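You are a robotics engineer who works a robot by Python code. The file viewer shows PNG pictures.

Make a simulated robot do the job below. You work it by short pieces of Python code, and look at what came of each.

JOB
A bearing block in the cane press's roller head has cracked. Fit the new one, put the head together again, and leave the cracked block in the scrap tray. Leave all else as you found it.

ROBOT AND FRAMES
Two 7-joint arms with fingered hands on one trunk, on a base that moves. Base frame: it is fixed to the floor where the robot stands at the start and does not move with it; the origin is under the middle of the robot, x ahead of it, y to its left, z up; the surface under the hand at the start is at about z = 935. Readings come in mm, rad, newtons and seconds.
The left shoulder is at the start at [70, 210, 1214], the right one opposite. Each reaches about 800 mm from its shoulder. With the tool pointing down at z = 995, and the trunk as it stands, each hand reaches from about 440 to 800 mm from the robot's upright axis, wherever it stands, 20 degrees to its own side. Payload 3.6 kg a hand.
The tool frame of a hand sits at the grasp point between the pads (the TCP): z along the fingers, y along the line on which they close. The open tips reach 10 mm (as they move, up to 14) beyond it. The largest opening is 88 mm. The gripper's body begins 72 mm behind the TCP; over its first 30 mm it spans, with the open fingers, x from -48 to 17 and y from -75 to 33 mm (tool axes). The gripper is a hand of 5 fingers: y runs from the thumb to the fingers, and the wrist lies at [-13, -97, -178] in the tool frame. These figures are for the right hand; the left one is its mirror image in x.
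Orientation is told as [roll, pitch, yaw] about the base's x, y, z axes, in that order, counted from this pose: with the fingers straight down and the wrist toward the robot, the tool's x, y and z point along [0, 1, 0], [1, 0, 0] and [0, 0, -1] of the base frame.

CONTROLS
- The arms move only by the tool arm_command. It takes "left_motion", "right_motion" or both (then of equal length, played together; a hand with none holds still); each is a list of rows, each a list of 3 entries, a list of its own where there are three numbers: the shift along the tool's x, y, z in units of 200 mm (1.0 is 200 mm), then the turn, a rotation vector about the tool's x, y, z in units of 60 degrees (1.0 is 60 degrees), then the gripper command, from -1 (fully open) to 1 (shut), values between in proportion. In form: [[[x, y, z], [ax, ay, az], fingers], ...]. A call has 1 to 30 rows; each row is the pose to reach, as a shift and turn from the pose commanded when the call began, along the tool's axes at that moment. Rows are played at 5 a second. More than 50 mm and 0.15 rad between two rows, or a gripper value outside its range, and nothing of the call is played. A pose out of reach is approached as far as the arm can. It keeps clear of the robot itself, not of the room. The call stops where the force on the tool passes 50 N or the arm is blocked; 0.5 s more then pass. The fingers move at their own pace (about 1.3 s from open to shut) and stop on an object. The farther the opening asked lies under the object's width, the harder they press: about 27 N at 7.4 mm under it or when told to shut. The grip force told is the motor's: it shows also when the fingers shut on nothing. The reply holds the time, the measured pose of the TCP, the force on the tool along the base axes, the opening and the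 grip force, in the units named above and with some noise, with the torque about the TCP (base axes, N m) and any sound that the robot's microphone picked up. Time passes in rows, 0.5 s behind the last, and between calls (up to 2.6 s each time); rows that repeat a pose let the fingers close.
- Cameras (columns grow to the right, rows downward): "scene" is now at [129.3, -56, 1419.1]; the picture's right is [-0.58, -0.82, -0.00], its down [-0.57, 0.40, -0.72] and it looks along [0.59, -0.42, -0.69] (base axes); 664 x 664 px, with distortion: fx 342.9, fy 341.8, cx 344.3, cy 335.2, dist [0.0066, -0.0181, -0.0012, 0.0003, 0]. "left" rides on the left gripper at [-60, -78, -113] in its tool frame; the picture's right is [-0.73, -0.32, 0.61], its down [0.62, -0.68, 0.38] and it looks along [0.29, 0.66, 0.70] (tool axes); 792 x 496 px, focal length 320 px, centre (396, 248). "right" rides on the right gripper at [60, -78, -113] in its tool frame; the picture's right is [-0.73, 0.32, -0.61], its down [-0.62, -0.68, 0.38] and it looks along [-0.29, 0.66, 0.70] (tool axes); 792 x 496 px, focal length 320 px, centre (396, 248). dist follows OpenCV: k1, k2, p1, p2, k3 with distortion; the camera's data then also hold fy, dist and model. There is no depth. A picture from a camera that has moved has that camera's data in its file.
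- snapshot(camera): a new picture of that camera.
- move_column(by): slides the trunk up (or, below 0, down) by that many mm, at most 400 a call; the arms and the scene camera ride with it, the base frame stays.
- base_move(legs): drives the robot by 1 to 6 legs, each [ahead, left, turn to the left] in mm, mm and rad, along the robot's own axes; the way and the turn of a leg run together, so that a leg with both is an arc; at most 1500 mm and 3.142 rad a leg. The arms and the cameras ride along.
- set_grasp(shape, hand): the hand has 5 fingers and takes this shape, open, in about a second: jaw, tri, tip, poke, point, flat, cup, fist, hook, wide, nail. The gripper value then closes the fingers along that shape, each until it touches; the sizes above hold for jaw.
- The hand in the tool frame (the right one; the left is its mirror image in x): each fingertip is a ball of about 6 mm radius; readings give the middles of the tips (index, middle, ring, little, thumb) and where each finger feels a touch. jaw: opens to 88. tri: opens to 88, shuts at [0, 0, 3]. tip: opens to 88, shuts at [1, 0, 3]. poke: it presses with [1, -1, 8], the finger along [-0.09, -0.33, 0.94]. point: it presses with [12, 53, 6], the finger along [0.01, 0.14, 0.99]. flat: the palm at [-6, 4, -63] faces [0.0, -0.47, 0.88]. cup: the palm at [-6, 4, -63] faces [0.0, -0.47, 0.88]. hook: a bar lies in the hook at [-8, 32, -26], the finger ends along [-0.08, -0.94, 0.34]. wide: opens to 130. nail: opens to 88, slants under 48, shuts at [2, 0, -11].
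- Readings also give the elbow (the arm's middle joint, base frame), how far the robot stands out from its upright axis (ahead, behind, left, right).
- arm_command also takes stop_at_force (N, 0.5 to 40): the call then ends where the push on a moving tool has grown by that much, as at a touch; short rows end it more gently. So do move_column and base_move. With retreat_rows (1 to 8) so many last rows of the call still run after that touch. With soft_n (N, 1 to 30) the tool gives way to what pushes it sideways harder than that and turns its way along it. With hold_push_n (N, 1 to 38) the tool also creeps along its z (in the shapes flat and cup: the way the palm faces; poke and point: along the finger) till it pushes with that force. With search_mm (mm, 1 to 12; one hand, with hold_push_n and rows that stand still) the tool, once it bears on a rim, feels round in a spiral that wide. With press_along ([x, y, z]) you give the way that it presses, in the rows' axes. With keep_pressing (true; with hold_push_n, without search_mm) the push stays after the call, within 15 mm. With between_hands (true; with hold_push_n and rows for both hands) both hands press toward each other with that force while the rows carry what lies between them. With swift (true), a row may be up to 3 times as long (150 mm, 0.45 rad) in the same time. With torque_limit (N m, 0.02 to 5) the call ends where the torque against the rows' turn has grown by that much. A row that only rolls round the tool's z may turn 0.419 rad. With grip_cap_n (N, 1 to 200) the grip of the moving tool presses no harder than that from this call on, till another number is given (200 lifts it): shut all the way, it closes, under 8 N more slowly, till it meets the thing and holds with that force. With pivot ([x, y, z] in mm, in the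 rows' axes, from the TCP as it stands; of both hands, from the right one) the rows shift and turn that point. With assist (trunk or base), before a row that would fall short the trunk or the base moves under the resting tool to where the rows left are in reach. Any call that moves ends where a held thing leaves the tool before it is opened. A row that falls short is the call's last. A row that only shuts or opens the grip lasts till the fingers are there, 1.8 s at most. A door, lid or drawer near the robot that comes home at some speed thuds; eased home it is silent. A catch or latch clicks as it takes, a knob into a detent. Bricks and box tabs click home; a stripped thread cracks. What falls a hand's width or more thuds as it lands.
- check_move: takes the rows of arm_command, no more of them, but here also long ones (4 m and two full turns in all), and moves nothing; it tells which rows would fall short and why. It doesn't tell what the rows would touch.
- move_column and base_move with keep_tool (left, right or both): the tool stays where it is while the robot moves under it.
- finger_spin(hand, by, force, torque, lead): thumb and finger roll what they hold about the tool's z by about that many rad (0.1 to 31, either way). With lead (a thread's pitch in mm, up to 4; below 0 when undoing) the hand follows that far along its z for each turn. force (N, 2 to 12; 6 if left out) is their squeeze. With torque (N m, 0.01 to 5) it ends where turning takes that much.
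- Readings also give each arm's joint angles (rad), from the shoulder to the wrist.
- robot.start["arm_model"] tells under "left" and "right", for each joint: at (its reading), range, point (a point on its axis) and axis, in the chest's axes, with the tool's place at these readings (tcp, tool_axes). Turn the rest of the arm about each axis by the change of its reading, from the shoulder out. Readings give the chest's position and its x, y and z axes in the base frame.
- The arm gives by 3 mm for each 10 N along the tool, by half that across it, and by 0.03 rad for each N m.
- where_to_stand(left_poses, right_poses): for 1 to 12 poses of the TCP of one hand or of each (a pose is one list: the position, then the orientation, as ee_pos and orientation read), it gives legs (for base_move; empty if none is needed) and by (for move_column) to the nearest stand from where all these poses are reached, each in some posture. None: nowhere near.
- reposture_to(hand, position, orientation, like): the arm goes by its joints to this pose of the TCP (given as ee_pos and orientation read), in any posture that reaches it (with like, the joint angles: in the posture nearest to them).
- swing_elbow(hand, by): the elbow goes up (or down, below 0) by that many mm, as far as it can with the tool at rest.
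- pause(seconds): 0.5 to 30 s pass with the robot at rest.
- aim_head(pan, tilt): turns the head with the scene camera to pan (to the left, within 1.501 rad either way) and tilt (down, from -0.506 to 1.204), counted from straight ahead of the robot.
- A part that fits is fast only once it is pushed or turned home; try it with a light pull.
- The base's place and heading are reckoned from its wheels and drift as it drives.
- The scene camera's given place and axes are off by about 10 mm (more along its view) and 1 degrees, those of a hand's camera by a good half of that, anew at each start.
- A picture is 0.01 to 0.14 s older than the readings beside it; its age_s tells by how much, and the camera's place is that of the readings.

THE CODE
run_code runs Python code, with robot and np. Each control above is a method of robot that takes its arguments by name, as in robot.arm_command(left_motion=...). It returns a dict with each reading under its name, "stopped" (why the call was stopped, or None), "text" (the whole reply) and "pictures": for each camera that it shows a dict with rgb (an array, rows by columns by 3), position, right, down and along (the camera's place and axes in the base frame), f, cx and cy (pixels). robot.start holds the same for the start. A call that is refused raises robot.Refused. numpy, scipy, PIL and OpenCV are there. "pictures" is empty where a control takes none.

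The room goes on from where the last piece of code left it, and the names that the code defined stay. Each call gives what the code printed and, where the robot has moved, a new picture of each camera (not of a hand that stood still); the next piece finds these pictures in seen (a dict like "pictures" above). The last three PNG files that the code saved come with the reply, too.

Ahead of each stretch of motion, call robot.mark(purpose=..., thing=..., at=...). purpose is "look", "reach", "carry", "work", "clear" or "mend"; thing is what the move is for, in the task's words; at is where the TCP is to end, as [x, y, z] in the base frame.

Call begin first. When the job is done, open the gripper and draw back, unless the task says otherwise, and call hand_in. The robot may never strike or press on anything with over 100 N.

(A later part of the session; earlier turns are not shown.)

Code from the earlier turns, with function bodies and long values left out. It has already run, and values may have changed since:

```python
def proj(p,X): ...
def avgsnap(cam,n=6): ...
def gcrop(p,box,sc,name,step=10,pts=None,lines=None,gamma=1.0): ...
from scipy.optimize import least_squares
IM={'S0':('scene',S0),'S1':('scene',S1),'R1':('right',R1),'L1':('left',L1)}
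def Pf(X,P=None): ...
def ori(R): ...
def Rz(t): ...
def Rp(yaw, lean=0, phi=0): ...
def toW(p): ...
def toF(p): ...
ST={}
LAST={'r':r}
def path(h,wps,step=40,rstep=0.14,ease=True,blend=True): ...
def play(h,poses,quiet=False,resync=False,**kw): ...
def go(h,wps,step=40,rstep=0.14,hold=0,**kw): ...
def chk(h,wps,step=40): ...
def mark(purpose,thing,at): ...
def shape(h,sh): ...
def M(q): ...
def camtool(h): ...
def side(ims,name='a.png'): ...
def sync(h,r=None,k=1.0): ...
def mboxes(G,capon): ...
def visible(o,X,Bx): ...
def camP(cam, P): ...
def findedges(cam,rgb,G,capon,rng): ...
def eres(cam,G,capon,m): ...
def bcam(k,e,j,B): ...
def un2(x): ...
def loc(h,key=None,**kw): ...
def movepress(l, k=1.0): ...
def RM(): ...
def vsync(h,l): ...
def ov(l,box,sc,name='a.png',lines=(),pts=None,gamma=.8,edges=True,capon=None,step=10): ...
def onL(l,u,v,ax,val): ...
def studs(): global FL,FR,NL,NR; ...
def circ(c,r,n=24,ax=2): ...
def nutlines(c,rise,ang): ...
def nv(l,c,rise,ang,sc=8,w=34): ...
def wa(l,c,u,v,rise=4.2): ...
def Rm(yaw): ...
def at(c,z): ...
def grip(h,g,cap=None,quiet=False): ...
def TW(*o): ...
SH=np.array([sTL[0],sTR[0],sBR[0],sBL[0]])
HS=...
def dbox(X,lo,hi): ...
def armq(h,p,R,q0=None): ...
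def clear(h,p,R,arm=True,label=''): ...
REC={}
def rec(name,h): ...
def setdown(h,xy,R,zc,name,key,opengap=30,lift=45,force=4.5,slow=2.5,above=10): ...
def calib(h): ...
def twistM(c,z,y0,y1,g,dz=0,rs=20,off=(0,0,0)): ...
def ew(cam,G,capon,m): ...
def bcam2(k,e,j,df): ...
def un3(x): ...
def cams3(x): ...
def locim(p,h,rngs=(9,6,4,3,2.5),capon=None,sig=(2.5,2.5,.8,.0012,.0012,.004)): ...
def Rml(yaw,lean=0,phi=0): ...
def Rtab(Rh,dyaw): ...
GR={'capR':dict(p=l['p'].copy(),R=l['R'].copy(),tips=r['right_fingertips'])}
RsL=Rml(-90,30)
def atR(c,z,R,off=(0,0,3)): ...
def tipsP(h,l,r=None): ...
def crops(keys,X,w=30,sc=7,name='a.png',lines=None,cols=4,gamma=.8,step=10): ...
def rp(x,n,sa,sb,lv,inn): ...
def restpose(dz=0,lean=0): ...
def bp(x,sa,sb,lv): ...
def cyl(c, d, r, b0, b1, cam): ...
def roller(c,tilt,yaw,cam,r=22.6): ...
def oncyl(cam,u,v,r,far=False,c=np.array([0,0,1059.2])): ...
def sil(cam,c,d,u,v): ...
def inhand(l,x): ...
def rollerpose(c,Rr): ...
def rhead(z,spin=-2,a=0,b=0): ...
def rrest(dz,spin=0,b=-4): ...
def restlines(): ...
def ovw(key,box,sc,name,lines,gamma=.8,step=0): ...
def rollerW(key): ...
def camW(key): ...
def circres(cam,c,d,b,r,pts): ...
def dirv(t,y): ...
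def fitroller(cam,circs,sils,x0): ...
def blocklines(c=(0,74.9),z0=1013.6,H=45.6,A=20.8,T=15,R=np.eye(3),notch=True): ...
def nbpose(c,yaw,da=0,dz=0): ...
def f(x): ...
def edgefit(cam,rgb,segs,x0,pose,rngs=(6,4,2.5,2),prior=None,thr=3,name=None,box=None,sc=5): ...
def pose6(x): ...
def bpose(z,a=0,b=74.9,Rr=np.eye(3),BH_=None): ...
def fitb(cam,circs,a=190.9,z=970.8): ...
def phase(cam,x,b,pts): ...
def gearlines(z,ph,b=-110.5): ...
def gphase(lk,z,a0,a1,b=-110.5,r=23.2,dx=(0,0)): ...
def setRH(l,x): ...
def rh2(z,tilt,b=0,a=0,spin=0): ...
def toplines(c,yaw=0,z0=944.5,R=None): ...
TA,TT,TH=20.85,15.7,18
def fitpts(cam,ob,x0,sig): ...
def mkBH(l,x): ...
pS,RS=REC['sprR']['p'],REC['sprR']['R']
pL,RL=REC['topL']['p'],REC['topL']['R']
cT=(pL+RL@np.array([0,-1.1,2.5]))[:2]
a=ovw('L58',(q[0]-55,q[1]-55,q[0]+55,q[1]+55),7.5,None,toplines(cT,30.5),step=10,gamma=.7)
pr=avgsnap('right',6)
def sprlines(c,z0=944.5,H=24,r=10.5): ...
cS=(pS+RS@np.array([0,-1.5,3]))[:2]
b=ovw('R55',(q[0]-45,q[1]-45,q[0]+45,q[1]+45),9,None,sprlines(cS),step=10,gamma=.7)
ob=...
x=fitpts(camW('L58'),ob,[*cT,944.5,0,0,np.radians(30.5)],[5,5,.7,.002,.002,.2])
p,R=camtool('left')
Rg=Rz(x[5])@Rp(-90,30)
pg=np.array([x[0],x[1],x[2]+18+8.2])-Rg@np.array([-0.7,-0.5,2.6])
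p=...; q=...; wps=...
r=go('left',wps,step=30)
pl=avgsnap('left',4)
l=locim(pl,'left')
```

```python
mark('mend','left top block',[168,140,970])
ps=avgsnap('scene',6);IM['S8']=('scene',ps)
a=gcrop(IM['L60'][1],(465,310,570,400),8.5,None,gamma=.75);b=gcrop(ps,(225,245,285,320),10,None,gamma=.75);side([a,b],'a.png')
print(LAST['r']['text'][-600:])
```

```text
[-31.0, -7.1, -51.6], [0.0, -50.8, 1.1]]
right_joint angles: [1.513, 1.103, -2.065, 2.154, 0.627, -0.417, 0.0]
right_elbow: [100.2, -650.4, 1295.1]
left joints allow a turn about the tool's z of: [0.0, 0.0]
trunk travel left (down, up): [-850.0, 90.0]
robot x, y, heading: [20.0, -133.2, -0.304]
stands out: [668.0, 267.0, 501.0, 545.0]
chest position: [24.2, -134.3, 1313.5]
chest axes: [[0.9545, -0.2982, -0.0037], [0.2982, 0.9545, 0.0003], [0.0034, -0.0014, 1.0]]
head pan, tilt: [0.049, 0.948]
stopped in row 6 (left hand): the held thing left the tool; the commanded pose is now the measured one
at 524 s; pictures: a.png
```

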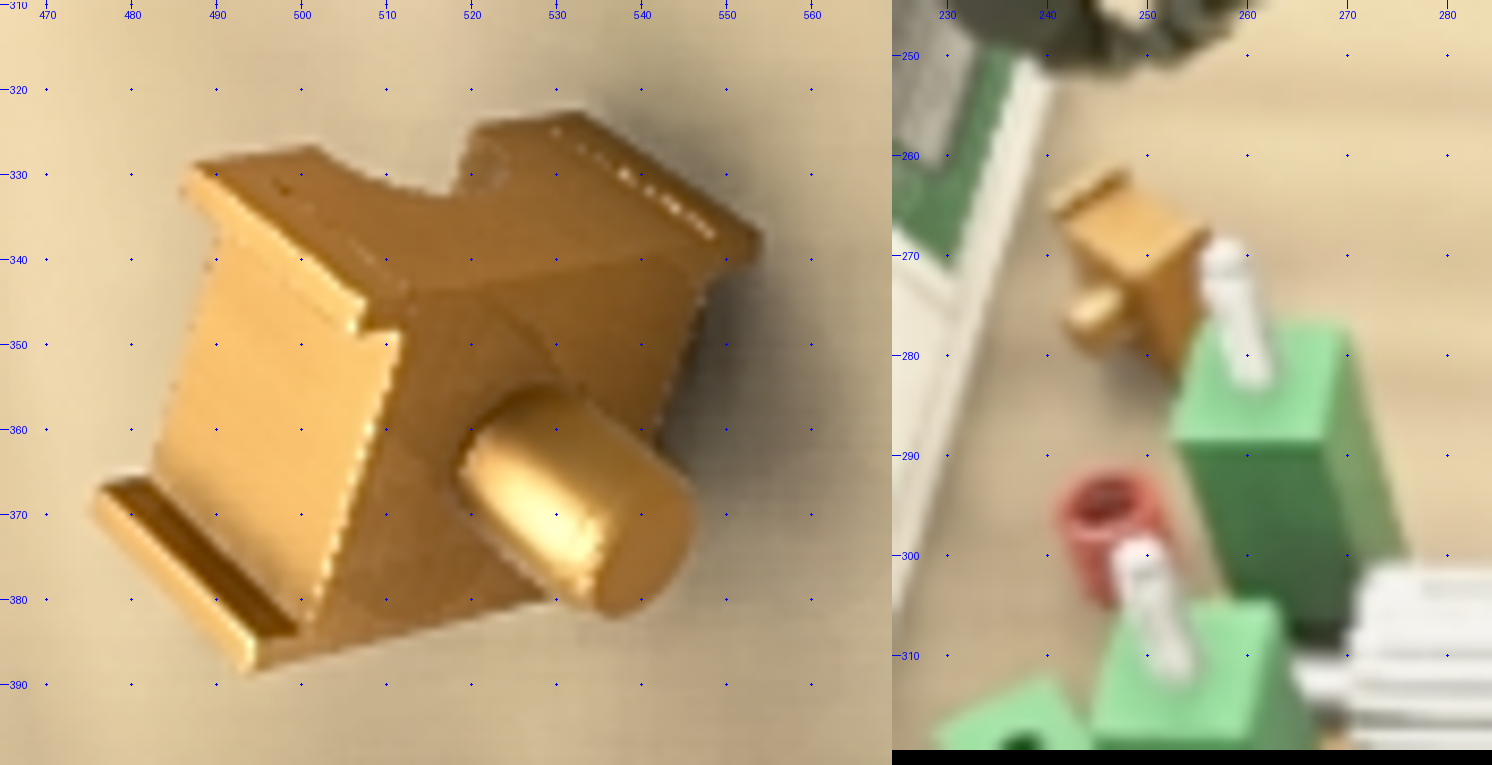

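```python
cw=camW('L60')
def Rend(psi): 
    z=np.array([np.cos(psi),np.sin(psi),0]);x=np.array([0,0,1.]);return np.stack([x,np.cross(z,x),z],1)
best_=None
for s in(1,-1):
    ob=[((TA,s*TT,0),(487,329)),((TA,s*TT,TH),(508,344.5)),((-TA,s*TT,0),(533,322.5)),((-TA,s*TT,TH),(554.3,337)),((TA,-s*TT,0),(475.3,369.3)),((TA,-s*TT,TH),(494,388.5)),((0,0,TH+12),(540.3,373.5))]
    f=lambda x:np.r_[(proj(cw,np.array([o[0] for o in ob])@Rend(x[3]).T+x[:3])-np.array([o[1] for o in ob])).ravel(),(x[2]-944.3-TA)/.7]
    o=least_squares(f,[170,145,965,2.5]);print(s,o.x[:3],np.degrees(o.x[3]),o.cost,o.fun.round(1))
    if best_ is None or o.cost<best_.cost: best_=o
XE=best_.x;Re=Rend(XE[3]);print(Re, 'centre',XE[:3]+Re[:,2]*9)
print(camtool('left'),REC['sprL']['p'],REC['capL']['p'])
```

```text
1 [164.68 151.48 961.33] 41.4793470544211 2684.994472377841 [  2.3  -1.9 -28.8   3.4   1.7  -1.2 -30.3   3.5  48.8  -3.3  17.2  -0.6 -29.4   1.1  -5.5]
-1 [183.7  152.34 964.53] 142.28080335735058 3.6097834370725437 [-0.4 -1.3 -0.6 -0.1 -0.2 -0.7  0.7 -0.5 -0.4  0.5 -0.2  0.5  0.5  1.3 -0.9]
[[ 0.    0.61 -0.79]
 [ 0.    0.79  0.61]
 [ 1.   -0.    0.  ]] centre [176.58 157.85 964.53]
(array([ 145.99,  130.06, 1061.21]), array([[ 0.76,  0.47,  0.44],
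       [ 0.41, -0.88,  0.24],
       [ 0.5 ,  0.  , -0.86]])) [109.56 150.74 961.95] [ 33.25 138.98 956.53]
at 524 s; pictures: none, as the robot has not moved
```

```python
HS2=np.vstack([HS,[[40,26,-62,10],[24,28,-58,10],[8,30,-56,10],[-7,32,-54,11],[34,16,-35,8],[23,18,-27,8],[9,18,-22,8],[-3,46,-24,8],[-1,29,3,6],[0,-29,2,6],[40,15,-75,10]]])
def sweep(h,wps,objs=(),label='',step=25):
    ps=path(h,wps,step,0.1);S=HS2.copy()
    if h=='right': S[:,0]*=-1
    q=None;res={}
    e1=SH[2]-SH[3];e2=SH[0]-SH[3]
    for i,(p,R,g) in enumerate(ps):
        q,e,mg,Pn=armq(h,p,R,q)
        X=np.vstack([p+S[:,:3]@R.T]+[Pn[5]+(Pn[3]-Pn[5])*t for t in (.25,.5,.75,1)]);rad=np.r_[S[:,3],[48]*4]
        uv=np.linalg.lstsq(np.stack([e1,e2],1),(X-SH[3]).T,rcond=None)[0].T.clip(0,1)
        D={'sheet':np.linalg.norm(X-SH[3]-uv@np.stack([e1,e2]),axis=1)-rad}
        Q=Pf(toW(X));D['head']=np.min([dbox(Q,lo,hi) for lo,hi in [([-45,62,948],[45,92,1115]),([-45,-92,948],[45,-62,1115]),([-35,70,1100],[35,80,1129]),([-35,-80,1100],[35,-70,1129]),([-25,-122,985],[25,92,1083]),([-75,-100,948],[75,100,965])]],0)-rad
        D['table']=X[:,2]-rad-944.5
        for n,lo,hi in objs: D[n]=dbox(X,lo,hi)-rad
        D['ikmargin']=np.array([mg*100 if e<2 else -e])
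        for n,d in D.items():
            if n not in res or d.min()<res[n][0]: res[n]=(round(float(d.min())),int(d.argmin()),i)
    print(label,len(ps),'rows',res)
Lp=12;psi=np.degrees(XE[3])-180
Rpk=Rz(np.radians(psi))@Rp(90,Lp)
ptb=np.array([4,0,13.]);TIPO=np.array([-0.5,-0.5,2.6])
ppk=XE[:3]+Re@ptb-Rpk@TIPO;print(ppk,np.degrees(ori(Rpk)))
OBJ=[('spring',[99,140,944],[120,161,969]),('rest',[175,-25,944],[206,-8,975])]
w1=[((165,128,1062),Rp(-15,15),40),((174,150,1040),Rz(np.radians(psi-8))@Rp(90,Lp),46),(ppk+[0,0,40],Rpk,46),(ppk,Rpk,44)]
Rv=Rz(np.radians(25))@Rp(-90,45);pv=np.array([205,115,944.5+13])
w2=[(ppk+[0,-4,22],Rpk,None),((192,128,1012),Rp(0,25),None),(pv+[0,0,34],Rv,None),(pv,Rv,None),(pv,Rz(np.radians(25))@Rp(-90,25),None)]
sweep('left',w1,OBJ,'in');sweep('left',w1+w2,OBJ,'all');chk('left',w1);chk('left',w1+w2)
```

```text
[172.91 161.32 970.97] [-12.     0.    52.28]
in 26 rows {'sheet': (7, 12, 25), 'head': (6, 4, 25), 'table': (18, 21, 25), 'spring': (30, 22, 25), 'rest': (128, 7, 25), 'ikmargin': (19, 0, 22)}
all 55 rows {'sheet': (7, 12, 24), 'head': (-21, 8, 41), 'table': (4, 21, 54), 'spring': (21, 5, 50), 'rest': (65, 20, 50), 'ikmargin': (19, 0, 22)}
every row is in reach
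left fingertips at the last pose, as now bent (base frame): [[738.0, -80.0, 968.0], [721.0, -70.0, 1008.0], [710.0, -60.0, 1013.0], [704.0, -52.0, 1016.0], [729.0, -85.0, 969.0]]
every row is in reach
left fingertips at the last pose, as now bent (base frame): [[750.0, -140.0, 954.0], [739.0, -134.0, 997.0], [747.0, -130.0, 1010.0], [753.0, -128.0, 1018.0], [749.0, -130.0, 955.0]]
at 524 s; pictures: scene
```

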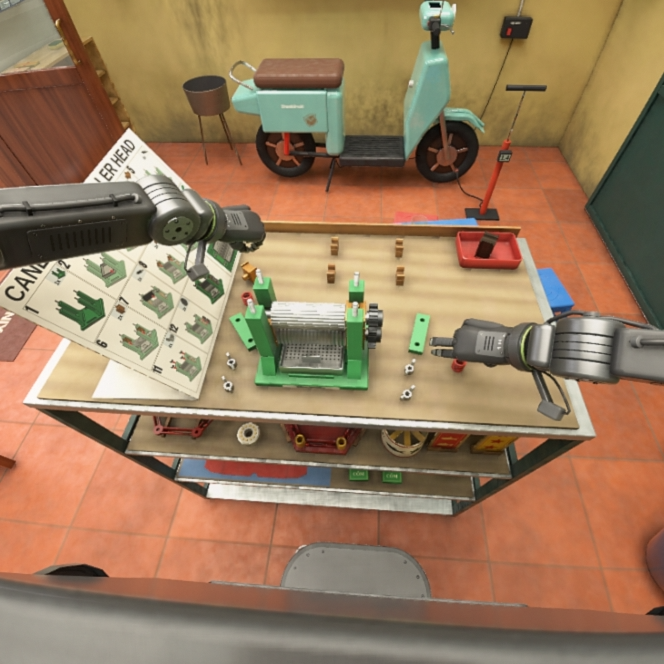

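```python
def headboxes(caps=False,nuts=False):
    B=[([-42,62,948],[42,88,1103]),([-42,-88,948],[42,-62,1103]),([-34,71,1100],[34,79,1129]),([-34,-79,1100],[34,-71,1129]),([-25,-122,985],[25,92,1085]),([-75,-100,948],[75,100,961]),([-60,62,948],[60,88,997]),([-60,-88,948],[60,-62,997])]
    if caps: B+=[([-45,62,1100],[45,88,1115]),([-45,-88,1100],[45,-62,1115])]
    if nuts: B+=[([-49,56,1115],[49,94,1139]),([-49,-94,1115],[49,-56,1139])]
    return B
def sweep(h,wps,objs=(),label='',step=25,skip=(11,12),**hb):
    ps=path(h,wps,step,0.1);S=np.delete(HS2,skip,0)
    if h=='right': S[:,0]*=-1
    q=None;res={}
    e1=SH[2]-SH[3];e2=SH[0]-SH[3]
    for i,(p,R,g) in enumerate(ps):
        q,e,mg,Pn=armq(h,p,R,q)
        X=np.vstack([p+S[:,:3]@R.T]+[Pn[5]+(Pn[3]-Pn[5])*t for t in (.15,.3,.5,.75,1)]);rad=np.r_[S[:,3],[46]*5]
        uv=np.linalg.lstsq(np.stack([e1,e2],1),(X-SH[3]).T,rcond=None)[0].T.clip(0,1)
        D={'sheet':np.linalg.norm(X-SH[3]-uv@np.stack([e1,e2]),axis=1)-rad}
        Q=Pf(toW(X));D['head']=np.min([dbox(Q,lo,hi) for lo,hi in headboxes(**hb)],0)-rad
        D['table']=X[:,2]-rad-944.5
        for n,lo,hi in objs: D[n]=dbox(X,lo,hi)-rad
        D['ikmargin']=np.array([mg*100 if e<2 else -e])
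        for n,d in D.items():
            if n not in res or d.min()<res[n][0]: res[n]=(round(float(d.min())),int(d.argmin()),i)
    print(label,len(ps),'rows',res)
for Lp in(4,12,20):
    Rpk=Rz(np.radians(psi))@Rp(90,Lp);ppk=XE[:3]+Re@ptb-Rpk@TIPO
    w1=[((168,130,1070),Rp(-15,15),40),((174,150,1045),Rz(np.radians(psi-8))@Rp(90,Lp),46),(ppk+[0,0,40],Rpk,46),(ppk,Rpk,44)]
    sweep('left',w1,OBJ,'in %d'%Lp)
Lp=12;Rpk=Rz(np.radians(psi))@Rp(90,Lp);ppk=XE[:3]+Re@ptb-Rpk@TIPO
w1=[((168,130,1070),Rp(-15,15),40),((174,150,1045),Rz(np.radians(psi-8))@Rp(90,Lp),46),(ppk+[0,0,40],Rpk,46),(ppk,Rpk,44)]
pv=np.array([222,118,944.5+13])
w2=[(ppk+[2,-4,20],Rpk,None),((205,135,1015),Rp(10,10),None),((220,122,1012),Rz(np.radians(25))@Rp(-90,22),None),(pv+[0,0,30],Rv,None),(pv,Rv,None),(pv,Rz(np.radians(25))@Rp(-90,25),None)]
sweep('left',w1+w2,OBJ,'all');chk('left',w1+w2)
```

```text
in 4 26 rows {'sheet': (17, 19, 25), 'head': (15, 8, 8), 'table': (18, 19, 25), 'spring': (30, 20, 25), 'rest': (116, 7, 25), 'ikmargin': (15, 0, 20)}
in 12 26 rows {'sheet': (14, 11, 25), 'head': (15, 8, 8), 'table': (18, 19, 25), 'spring': (30, 20, 25), 'rest': (128, 7, 25), 'ikmargin': (19, 0, 20)}
in 20 26 rows {'sheet': (6, 11, 25), 'head': (11, 4, 25), 'table': (18, 19, 25), 'spring': (29, 20, 25), 'rest': (134, 18, 0), 'ikmargin': (23, 0, 22)}
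all 59 rows {'sheet': (14, 11, 24), 'head': (15, 8, 8), 'table': (4, 19, 58), 'spring': (13, 7, 54), 'rest': (69, 14, 54), 'ikmargin': (19, 0, 20)}
every row is in reach
left fingertips at the last pose, as now bent (base frame): [[767.0, -143.0, 954.0], [756.0, -136.0, 997.0], [764.0, -132.0, 1010.0], [770.0, -130.0, 1018.0], [767.0, -133.0, 955.0]]
at 524 s; pictures: scene
```

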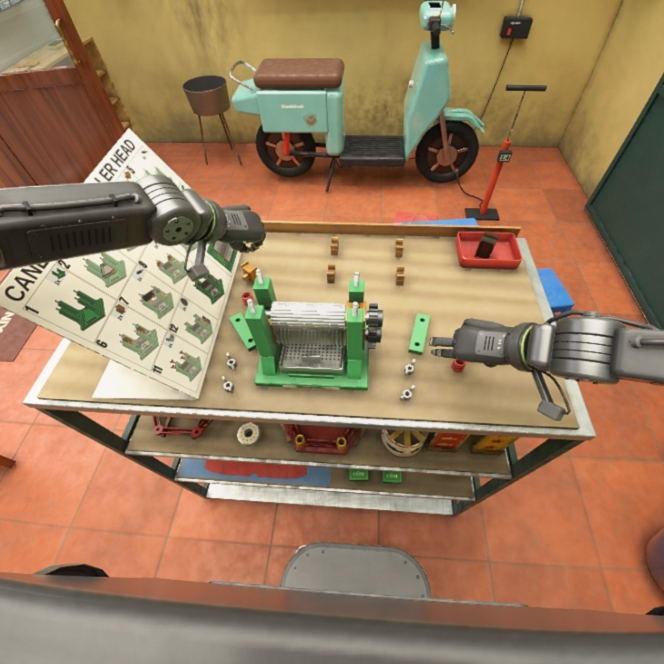

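```python
Lp=10;Rpk=Rz(np.radians(psi))@Rp(90,Lp);ppk=XE[:3]+Re@ptb-Rpk@TIPO
mark('mend','left top block',ppk)
w1=[((182,132,1076),Rp(-15,15),40),((177,152,1048),Rz(np.radians(psi-8))@Rp(90,Lp),46),(ppk+[0,0,30],Rpk,46)]
r=go('left',w1,step=25,rstep=.13)
print(r['left_fingertips'],toF(r['left_elbow']))
pl=avgsnap('left',4);IM['L61']=('left',pl);q=proj(camW('L61'),[XE[:3]+Re[:,2]*9])[0]
ovw('L61',(q[0]-65,q[1]-65,q[0]+65,q[1]+65),7.5,'a.png',toplines(XE[:2],z0=XE[2],R=Re),step=10,gamma=.7)
```

```text
t=528.3 left P=[ 172.    160.07 1001.2 ] ori=[-10.14   0.17  51.92] F=[-0.96 -0.62  0.  ] T=[ 0.01 -0.01 -0.02] gap=44.8 gf=0.1 stop=None | cam P=[ 171.68  161.82 1000.08] cmd=[ 172.97  161.27 1001.01]
   > left joints allow a turn about the tool's z of: [1.047, -0.873]
[[0.2, 28.8, 3.1], [7.3, -3.2, -40.2], [21.0, -5.2, -45.9], [30.3, -7.2, -51.9], [-0.3, -29.0, 1.9]] [-163.54  267.74 1247.5 ]
at 528 s; pictures: scene, left, a.png
```

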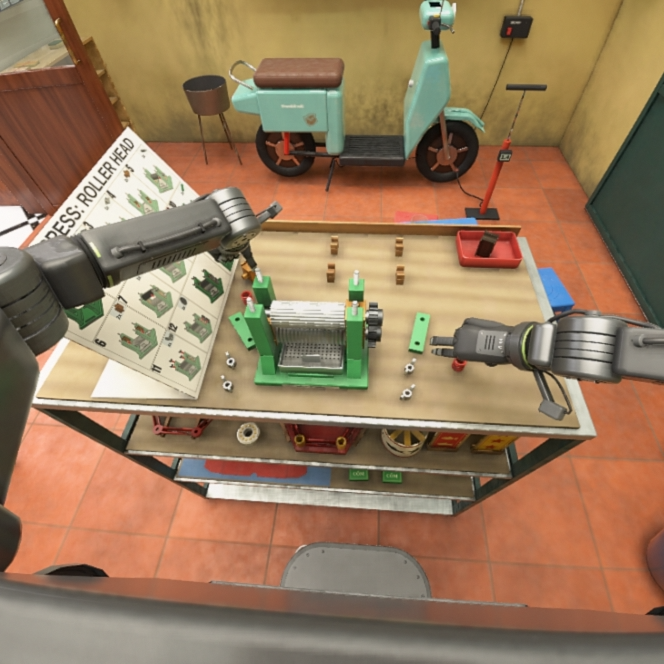

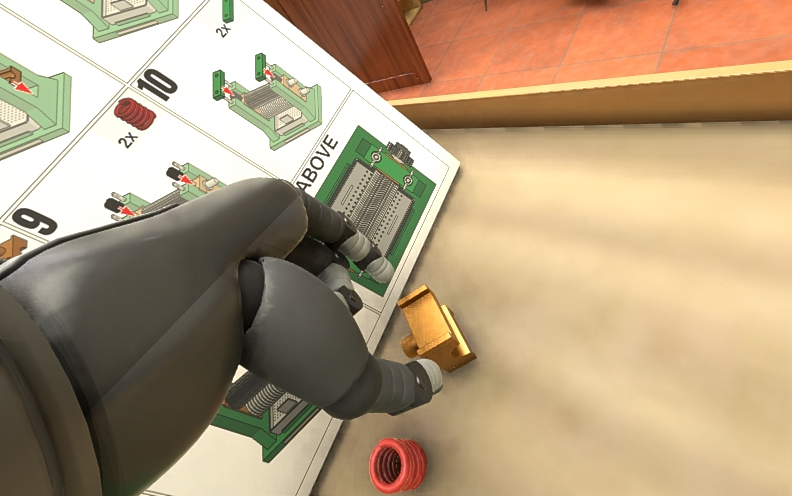

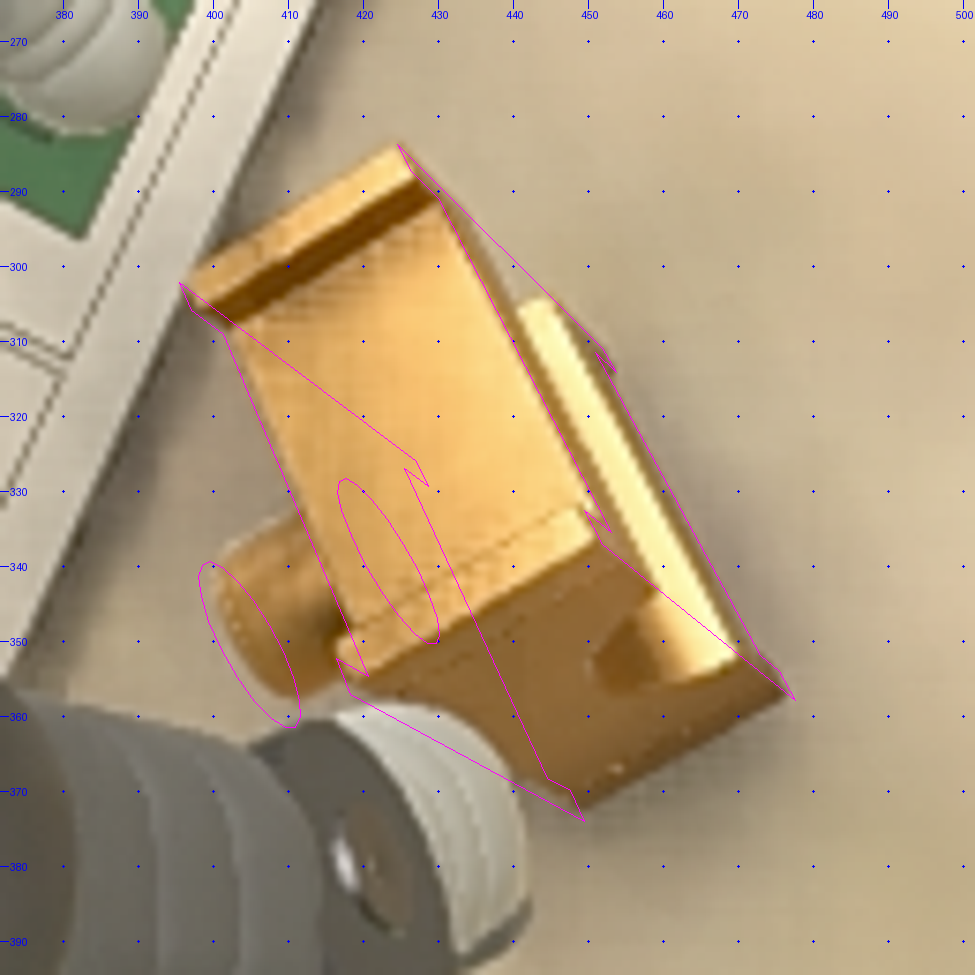

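```python
p,R=camtool('left');ST['left']['p']=p;ST['left']['R']=R
ptb=np.array([5.5,0,12.5]);ppk=XE[:3]+Re@ptb-Rpk@np.array([0,-0.3,2.6])
r=go('left',[(ppk,Rpk,42)],step=5,stop_at_force=4.5)
if not r['stopped']: r=grip('left',20,9)
pl=avgsnap('left',4);IM['L62']=('left',pl);q=proj(camW('L62'),[XE[:3]+Re[:,2]*9])[0]
ovw('L62',(q[0]-75,q[1]-75,q[0]+75,q[1]+75),6.5,'a.png',toplines(XE[:2],z0=XE[2],R=Re),step=10,gamma=.7)
p,R=camtool('left');print([Re.T@(p+R@np.array(t)-XE[:3]) for t in(r['left_fingertips'][0],r['left_fingertips'][4])])
```

```text
t=530.1 left P=[173.81 158.97 974.1 ] ori=[-10.03  -0.4   52.49] F=[0.42 0.34 0.4 ] T=[ 0.03 -0.01 -0.01] gap=42.7 gf=0.1 stop=None | cam P=[172.96 160.09 973.42] cmd=[173.64 160.5  972.59]
   > left joints allow a turn about the tool's z of: [1.047, -0.873]
t=531.3 left P=[173.85 159.19 973.9 ] ori=[-10.03  -0.4   52.49] F=[-0.19  0.26  0.9 ] T=[ 0.03 -0.01 -0.01] gap=28.3 gf=8.6 stop=None | cam P=[173.   160.36 973.16] cmd=[173.64 160.5  972.59]
   > left_mean force: [0.36, 0.2, 0.21]
   > left_touch: [[0.3, 15.9, 3.0], -, -, -, [0.2, -15.9, 1.5]]
   > right_mean force: [0.14, 0.04, -0.24]
   > left joints allow a turn about the tool's z of: [1.047, -0.873]
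[[-0.2, 18.8, 2.7], [6.6, -2.3, -46.9], [21.6, -6.3, -50.7], [29.7, -5.8, -57.1], [-0.2, -20.2, 2.4]]
[array([ 6.09, 18.62, 12.8 ]), array([  6.2 , -20.38,  12.66])]
at 531 s; pictures: scene, left, a.png
```

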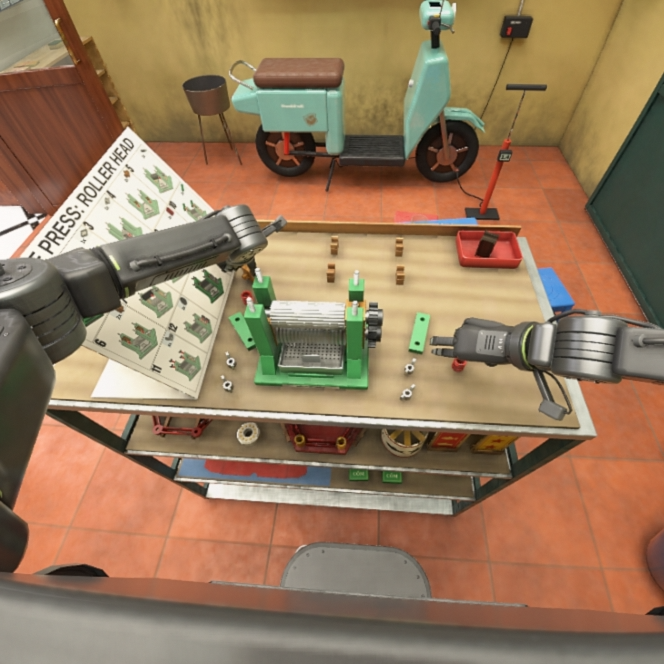

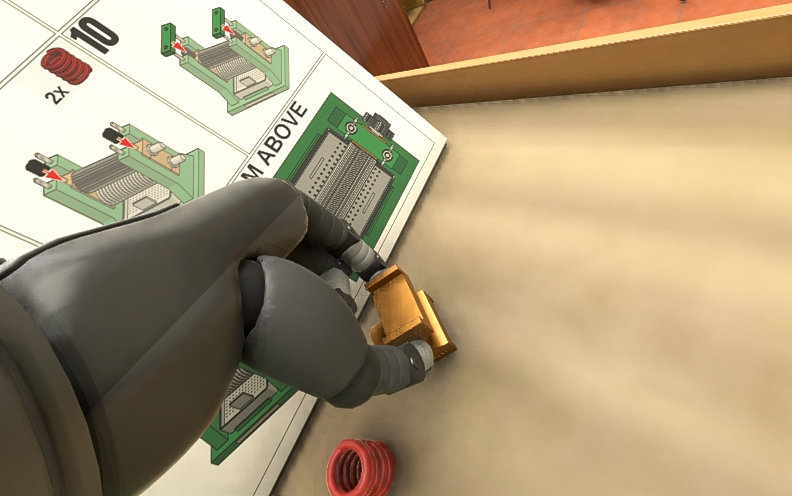

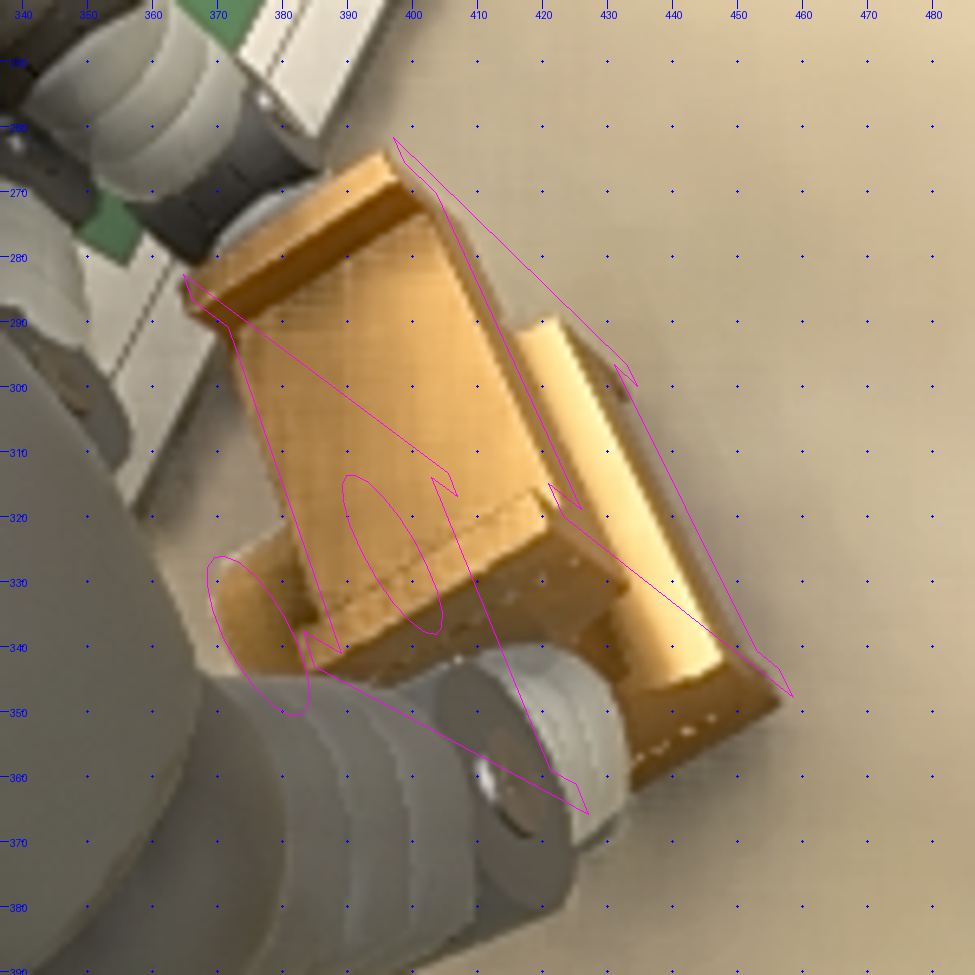

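```python
mark('mend','left top block',pv)
TIPO=np.array([-0.2,-0.7,2.6]);Z25=Rz(np.radians(25));fw=Z25@np.array([1.,0,0])
def pinch(s,z,lean): R=Z25@Rp(-90,lean);return np.array([222,118,944.5+z])+fw*s-R@TIPO,R
p=ST['left']['p']
w2=[(p+[2,-4,20],None,None),((205,135,1015),Rp(10,10),None),((226,126,1012),Z25@Rp(-90,22),None),(*pinch(12,33,45),None)]
r=go('left',w2,step=20,rstep=.12)
print(r['left_fingertips'],toF(r['left_elbow']))
pl=avgsnap('left',4);IM['L63']=('left',pl)
gcrop(pl,(360,240,520,400),6,'a.png',gamma=.7)
```

```text
t=537.0 left P=[232.07 122.96 980.6 ] ori=[ 45.49   0.11 -64.79] F=[-0.23 -0.28 -1.1 ] T=[-0.02  0.04  0.01] gap=28.3 gf=8.8 stop=None | cam P=[232.73 122.58 981.94] cmd=[231.63 121.72 979.48]
   > left_touch: [[-0.9, 15.9, 2.7], -, -, -, [-0.4, -15.8, 2.2]]
   > left joints allow a turn about the tool's z of: [0.0, -2.443]
[[-0.2, 18.8, 2.7], [7.0, -2.4, -48.6], [20.5, -3.3, -54.2], [31.5, -3.2, -58.5], [-1.1, -19.9, 2.0]] [-162.83  261.15 1240.2 ]
at 537 s; pictures: scene, left, a.png
```

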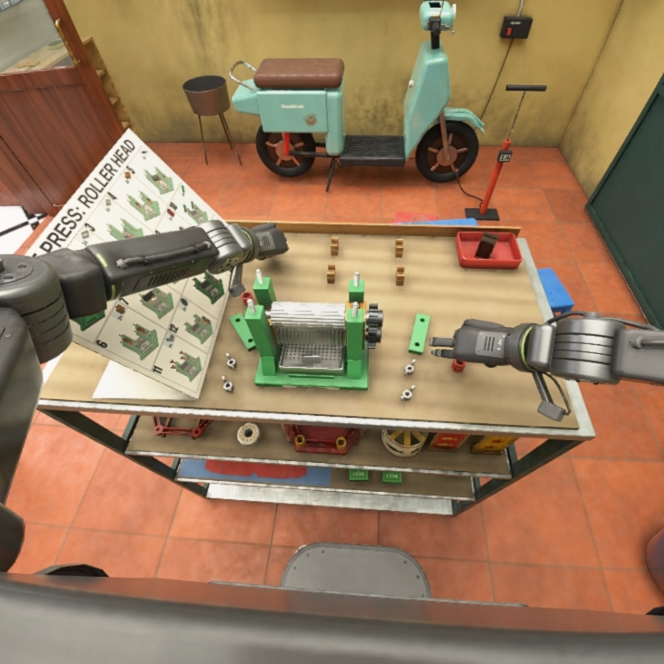

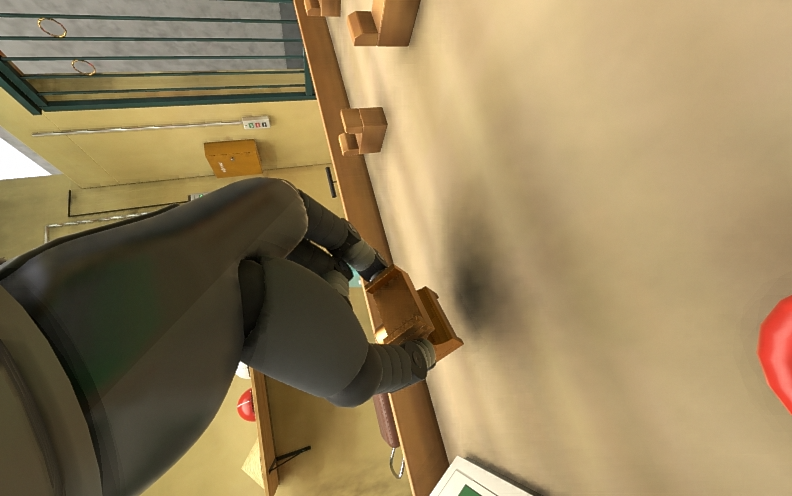

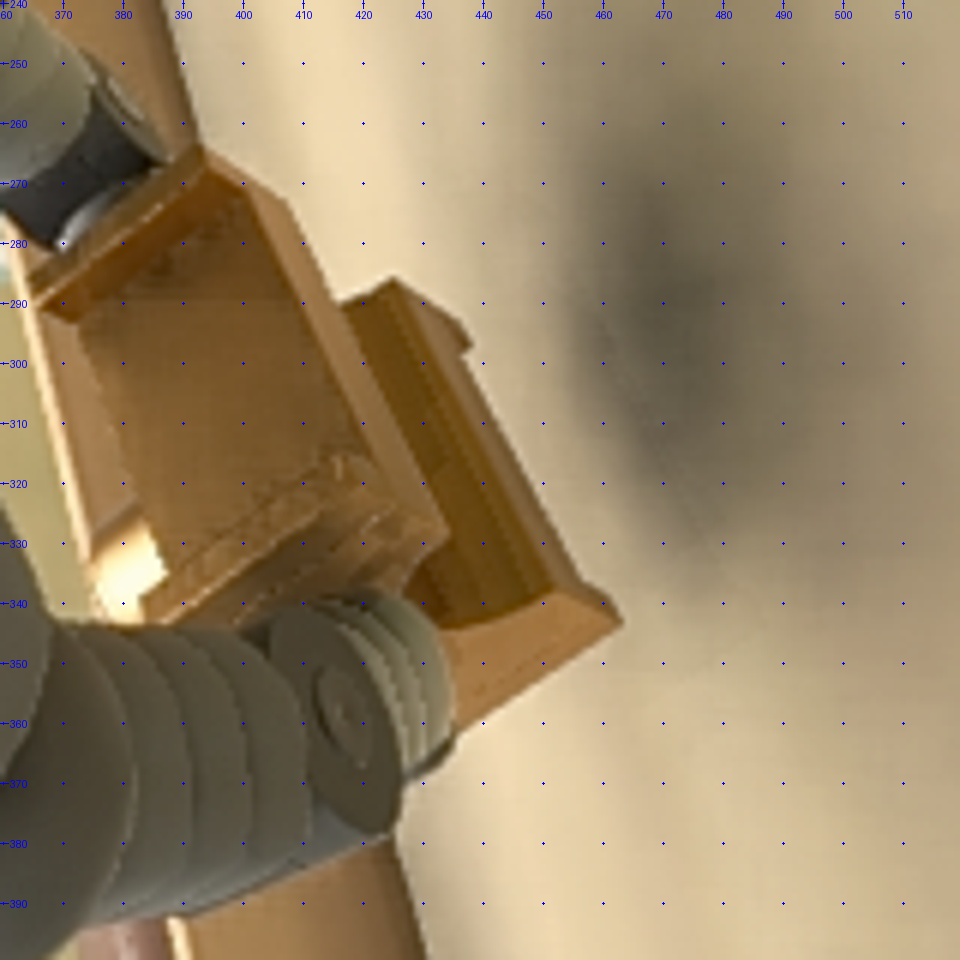

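```python
sync('left')
ps=[(*pinch(s,z,ln),20) for s,z,ln in[(12,31,45),(12,28.5,45),(11,26.5,44),(9,25,42),(7,23.5,40),(5,22,38),(3,20.5,36),(1,19,34),(-1,17.5,32),(-2.5,16,30),(-3.5,14.5,28),(-4.5,13,26),(-5,12,25),(-5,11,25),(-5,10,25),(-5,9,25),(-5,8,25),(-5,7,25)]]
r=play('left',ps,stop_at_force=6)
print(r['left_fingertips'])
pl=avgsnap('left',4);IM['L64']=('left',pl);p,R=camtool('left');c=(p+R@TIPO+6*fw)[:2]
ovw('L64',(360,240,520,400),6,'a.png',toplines(c,25,944.3),step=10,gamma=.7)
```

```text
t=541.2 left P=[218.28 112.13 957.3 ] ori=[ 25.04  -0.06 -65.25] F=[-0.76  0.08  2.2 ] T=[0.01 0.   0.03] gap=28.3 gf=9.1 stop=stopped in row 18 (left hand): the force on the tool changed by as much as was asked; the commanded pose now lies on the row's line, as far along as the tool got | cam P=[217.71 113.3  957.09] cmd=[217.99 112.71 957.19]
   > left_touch: [[0.2, 16.1, 2.9], -, -, -, [0.2, -15.4, 2.6]]
   > left joints allow a turn about the tool's z of: [0.349, -0.175]
   > stopped in row 18 (left hand): the force on the tool changed by as much as was asked; the commanded pose now lies on the row's line, as far along as the tool got
[[-0.2, 18.8, 2.7], [7.0, -2.4, -48.6], [20.5, -3.3, -54.2], [31.5, -3.2, -58.5], [-0.4, -19.7, 1.7]]
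at 541 s; pictures: scene, left, a.png
```

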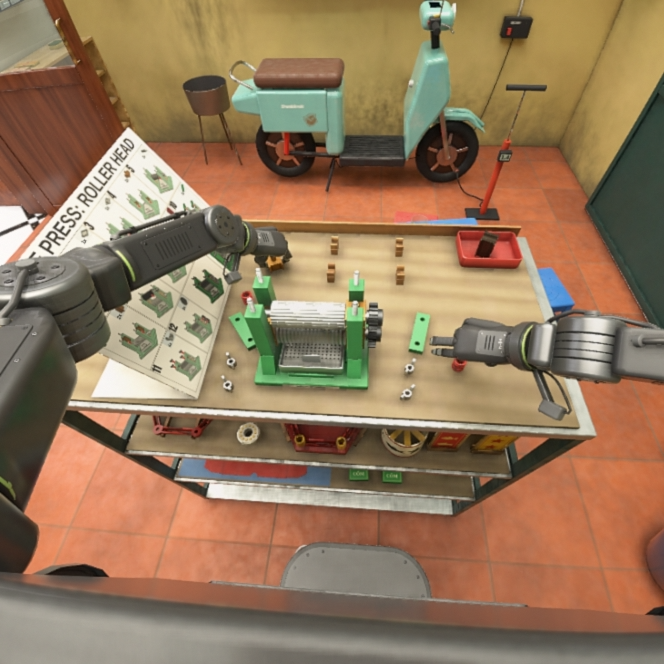

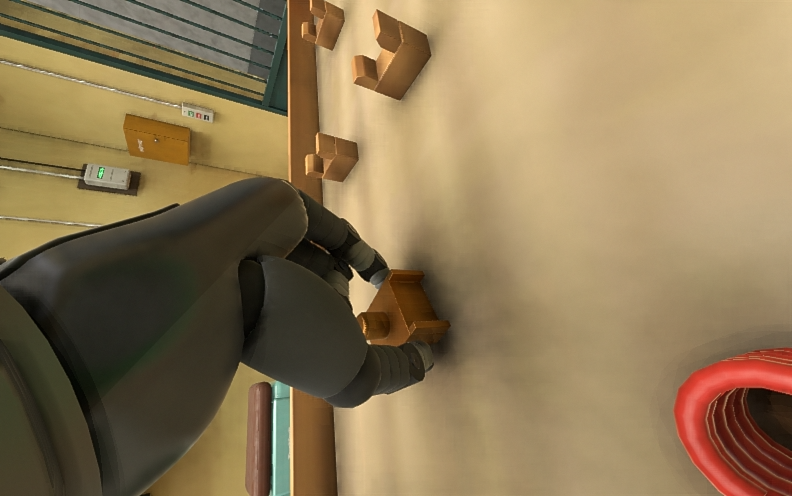

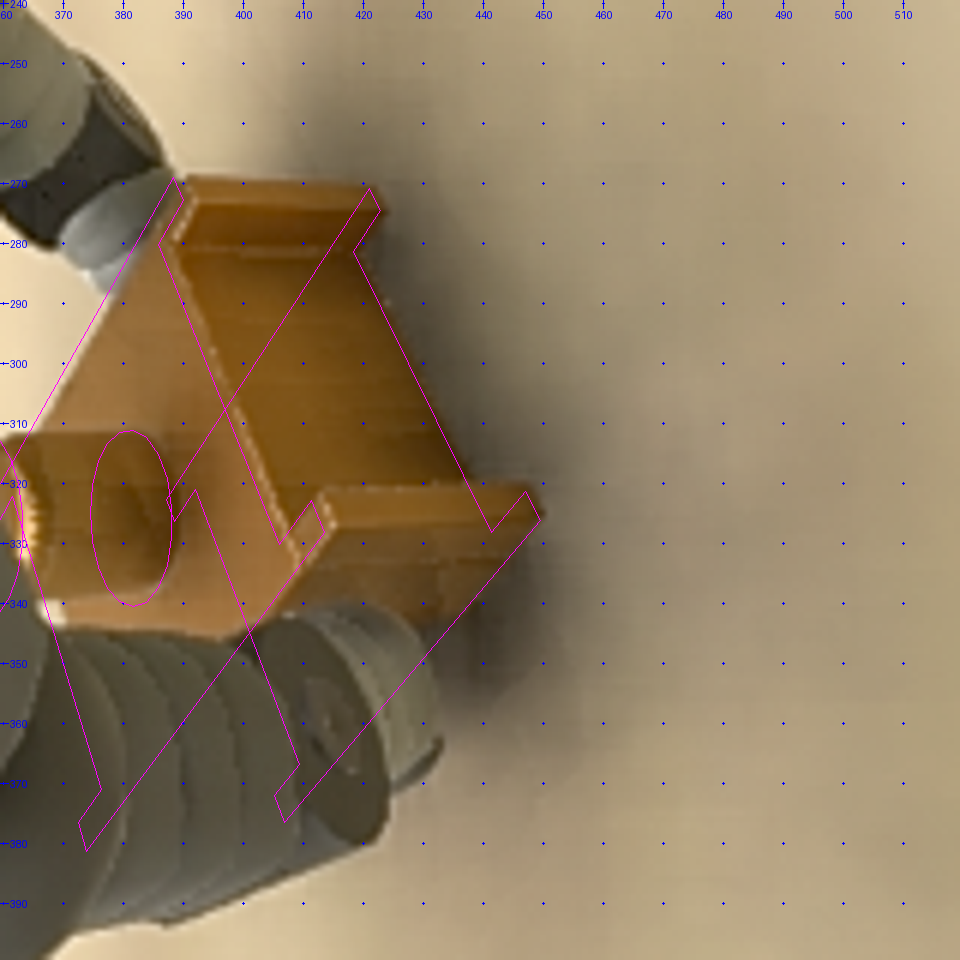

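```python
ob=[((-TA,-TT,TH),(389.7,268.5)),((-TA,-TT,0),(421.7,270.5)),((-TA,TT,TH),(415.5,326.5)),((-TA,TT,0),(450.3,325)),((-TA,TT-2.4,TH),(413,321)),((-TA,-TT+2.4,TH),(392,273))]
x=fitpts(camW('L64'),ob,[*c,944.3,0,0,np.radians(25)],[3,.7,.7,.01,.01,.03]);print(x[:2]-c)
p,R=camtool('left');ST['left']['p']=p;ST['left']['R']=R
pg=np.array([x[0],x[1],x[2]+13.2])-R@TIPO;print(pg-p)
grip('left',37,quiet=True)
r=go('left',[(pg,None,37)],step=5,quiet=True,hold=1)
r=grip('left',14,18)
p,R=camtool('left');print([Rz(x[5]).T@(p+R@np.array(t)-x[:3]) for t in(r['left_fingertips'][0],r['left_fingertips'][4])])
pl=avgsnap('left',4);IM['L65']=('left',pl)
ovw('L65',(360,240,520,400),6,'a.png',toplines(x[:2],np.degrees(x[5]),x[2]),step=10,gamma=.7)
```

```text
pos [223.39 116.79 943.78] rot [ 0.13 -0.22 25.84] sd [0.5  0.22 0.33] [0.27 0.32 0.45] res [-0.2 -0.   0.3  0.  -0.3  0.2  0.6 -0.  -0.1  0.5 -0.8 -0.7]
[-0.29 -0.06]
[5.15 2.48 2.34]
t=545.4 left P=[222.14 114.18 958.7 ] ori=[ 25.04  -0.06 -65.25] F=[-1.11 -0.14 -0.2 ] T=[ 0.    0.   -0.02] gap=23.6 gf=18.4 stop=None | cam P=[223.24 115.06 960.06] cmd=[222.86 115.77 959.43]
   > left_mean force: [-0.06, 0.23, 0.45]
   > left_touch: [[0.4, 16.6, 2.4], -, -, -, [0.0, -15.8, 2.4]]
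   > right_mean force: [-0.11, -0.26, -0.07]
   > left joints allow a turn about the tool's z of: [0.175, -0.175]
[[-0.1, 18.3, 3.2], [6.2, -3.2, -46.2], [21.0, -6.6, -51.5], [30.5, -5.8, -56.0], [-0.1, -18.5, 2.3]]
[array([  0.05, -19.81,  13.34]), array([ 0.31, 16.99, 14.14])]
at 545 s; pictures: scene, left, a.png
```

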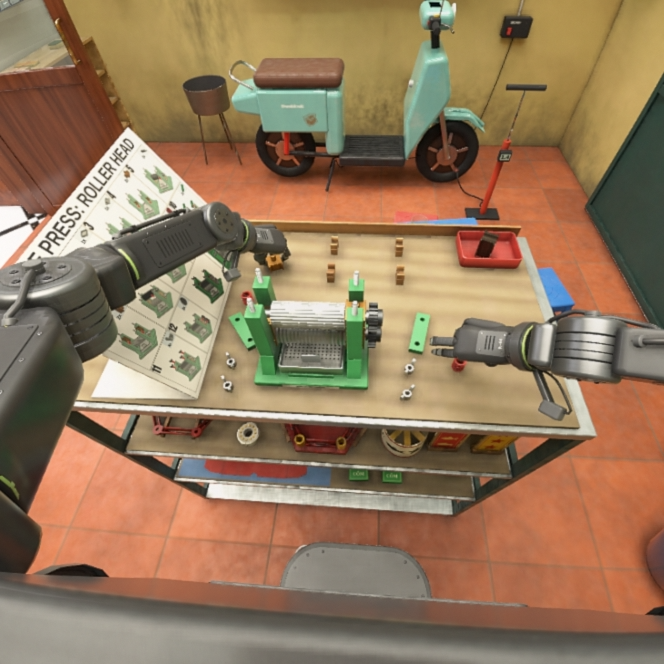

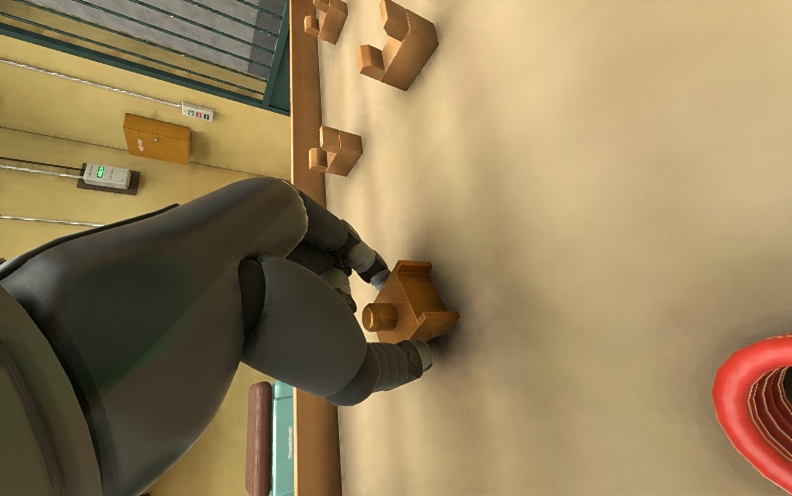

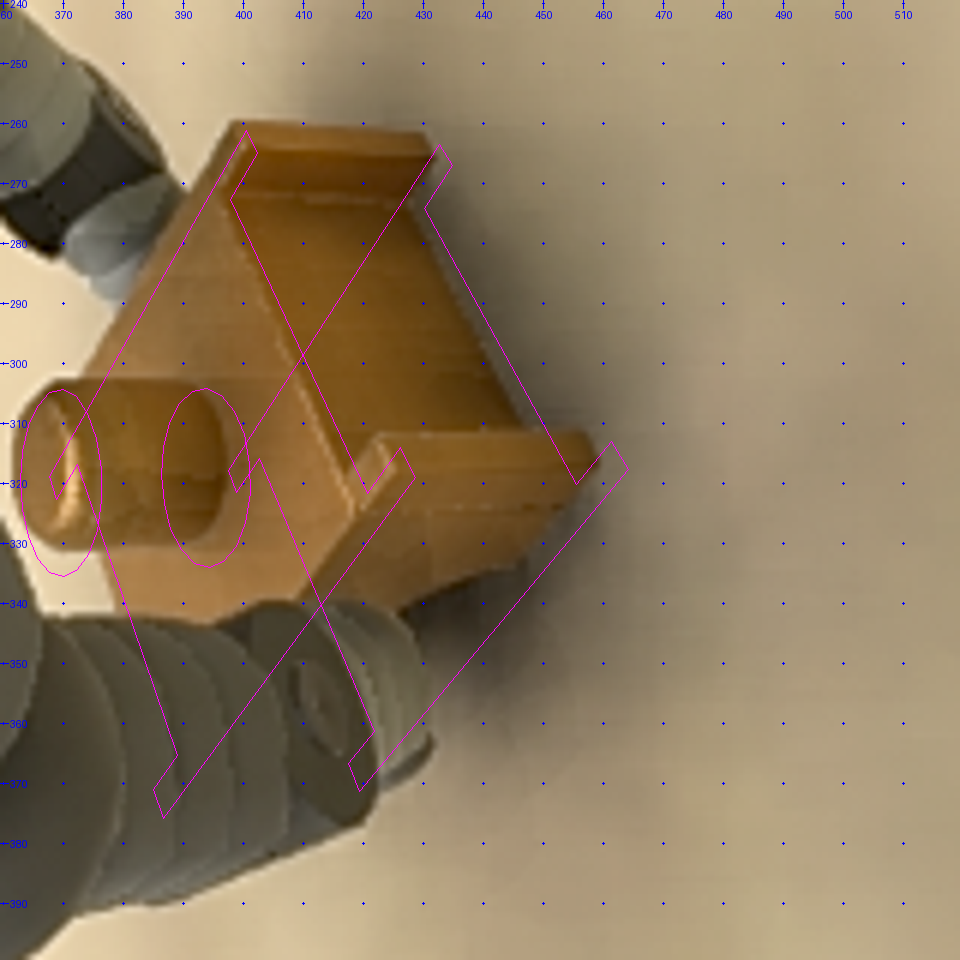

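```python
RL25=Rml(-90,25);qL=at((0,74.9),1109+12.5)-RL25@np.array([0,0,2.7])
mark('carry','left top block',qL-[0,0,33])
p=ST['left']['p']
wps=[(p+[-2,0,45],None,None),((150,122,1115),Rtab(RL25,18),None),((45,100,1165),Rtab(RL25,5),None),(qL+[3,3,32],RL25,None),(qL,RL25,None)]
sweep('left',wps+[(qL-[0,0,33],RL25,None)],OBJ)
r=go('left',wps,step=28)
print(r['left_fingertips'])
pl=avgsnap('left',4);IM['L66']=('left',pl);l=locim(pl,'left');print(l['p'],np.degrees(ori(l['R'])),l['n'],l['med'],l['sd'][:3])
c=l['p']+l['R']@np.array([0,0,2.7])
ov(l,(350,235,520,400),6,'a.png',lines=toplines(c[:2],0,c[2]-12.4),gamma=.7)
```

```text
21 rows {'sheet': (27, 25, 7), 'head': (-3, 19, 20), 'table': (15, 19, 0), 'spring': (56, 7, 0), 'rest': (74, 18, 0), 'ikmargin': (42, 0, 18)}
t=550.2 left P=[ -12.4    69.71 1123.8 ] ori=[ 25.1    0.23 -89.55] F=[ 1.21  0.48 -1.5 ] T=[ 0.    0.   -0.01] gap=23.3 gf=17.8 stop=None | cam P=[ -10.61   72.91 1123.02] cmd=[ -10.27   71.01 1123.95]
   > left_touch: [[-0.3, 15.3, 2.7], -, -, -, [0.1, -16.1, 2.1]]
   > left joints allow a turn about the tool's z of: [3.316, -1.571]
[[-0.1, 18.3, 3.2], [7.3, -2.5, -48.5], [21.2, -3.6, -53.7], [30.9, -3.4, -59.3], [-0.1, -18.5, 2.3]]
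[  -1.09   75.59 1124.14] [ 24.99   0.26 -89.96] 331 0.2548616419069611 [0.31 0.25 0.27]
at 550 s; pictures: scene, left, a.png
```

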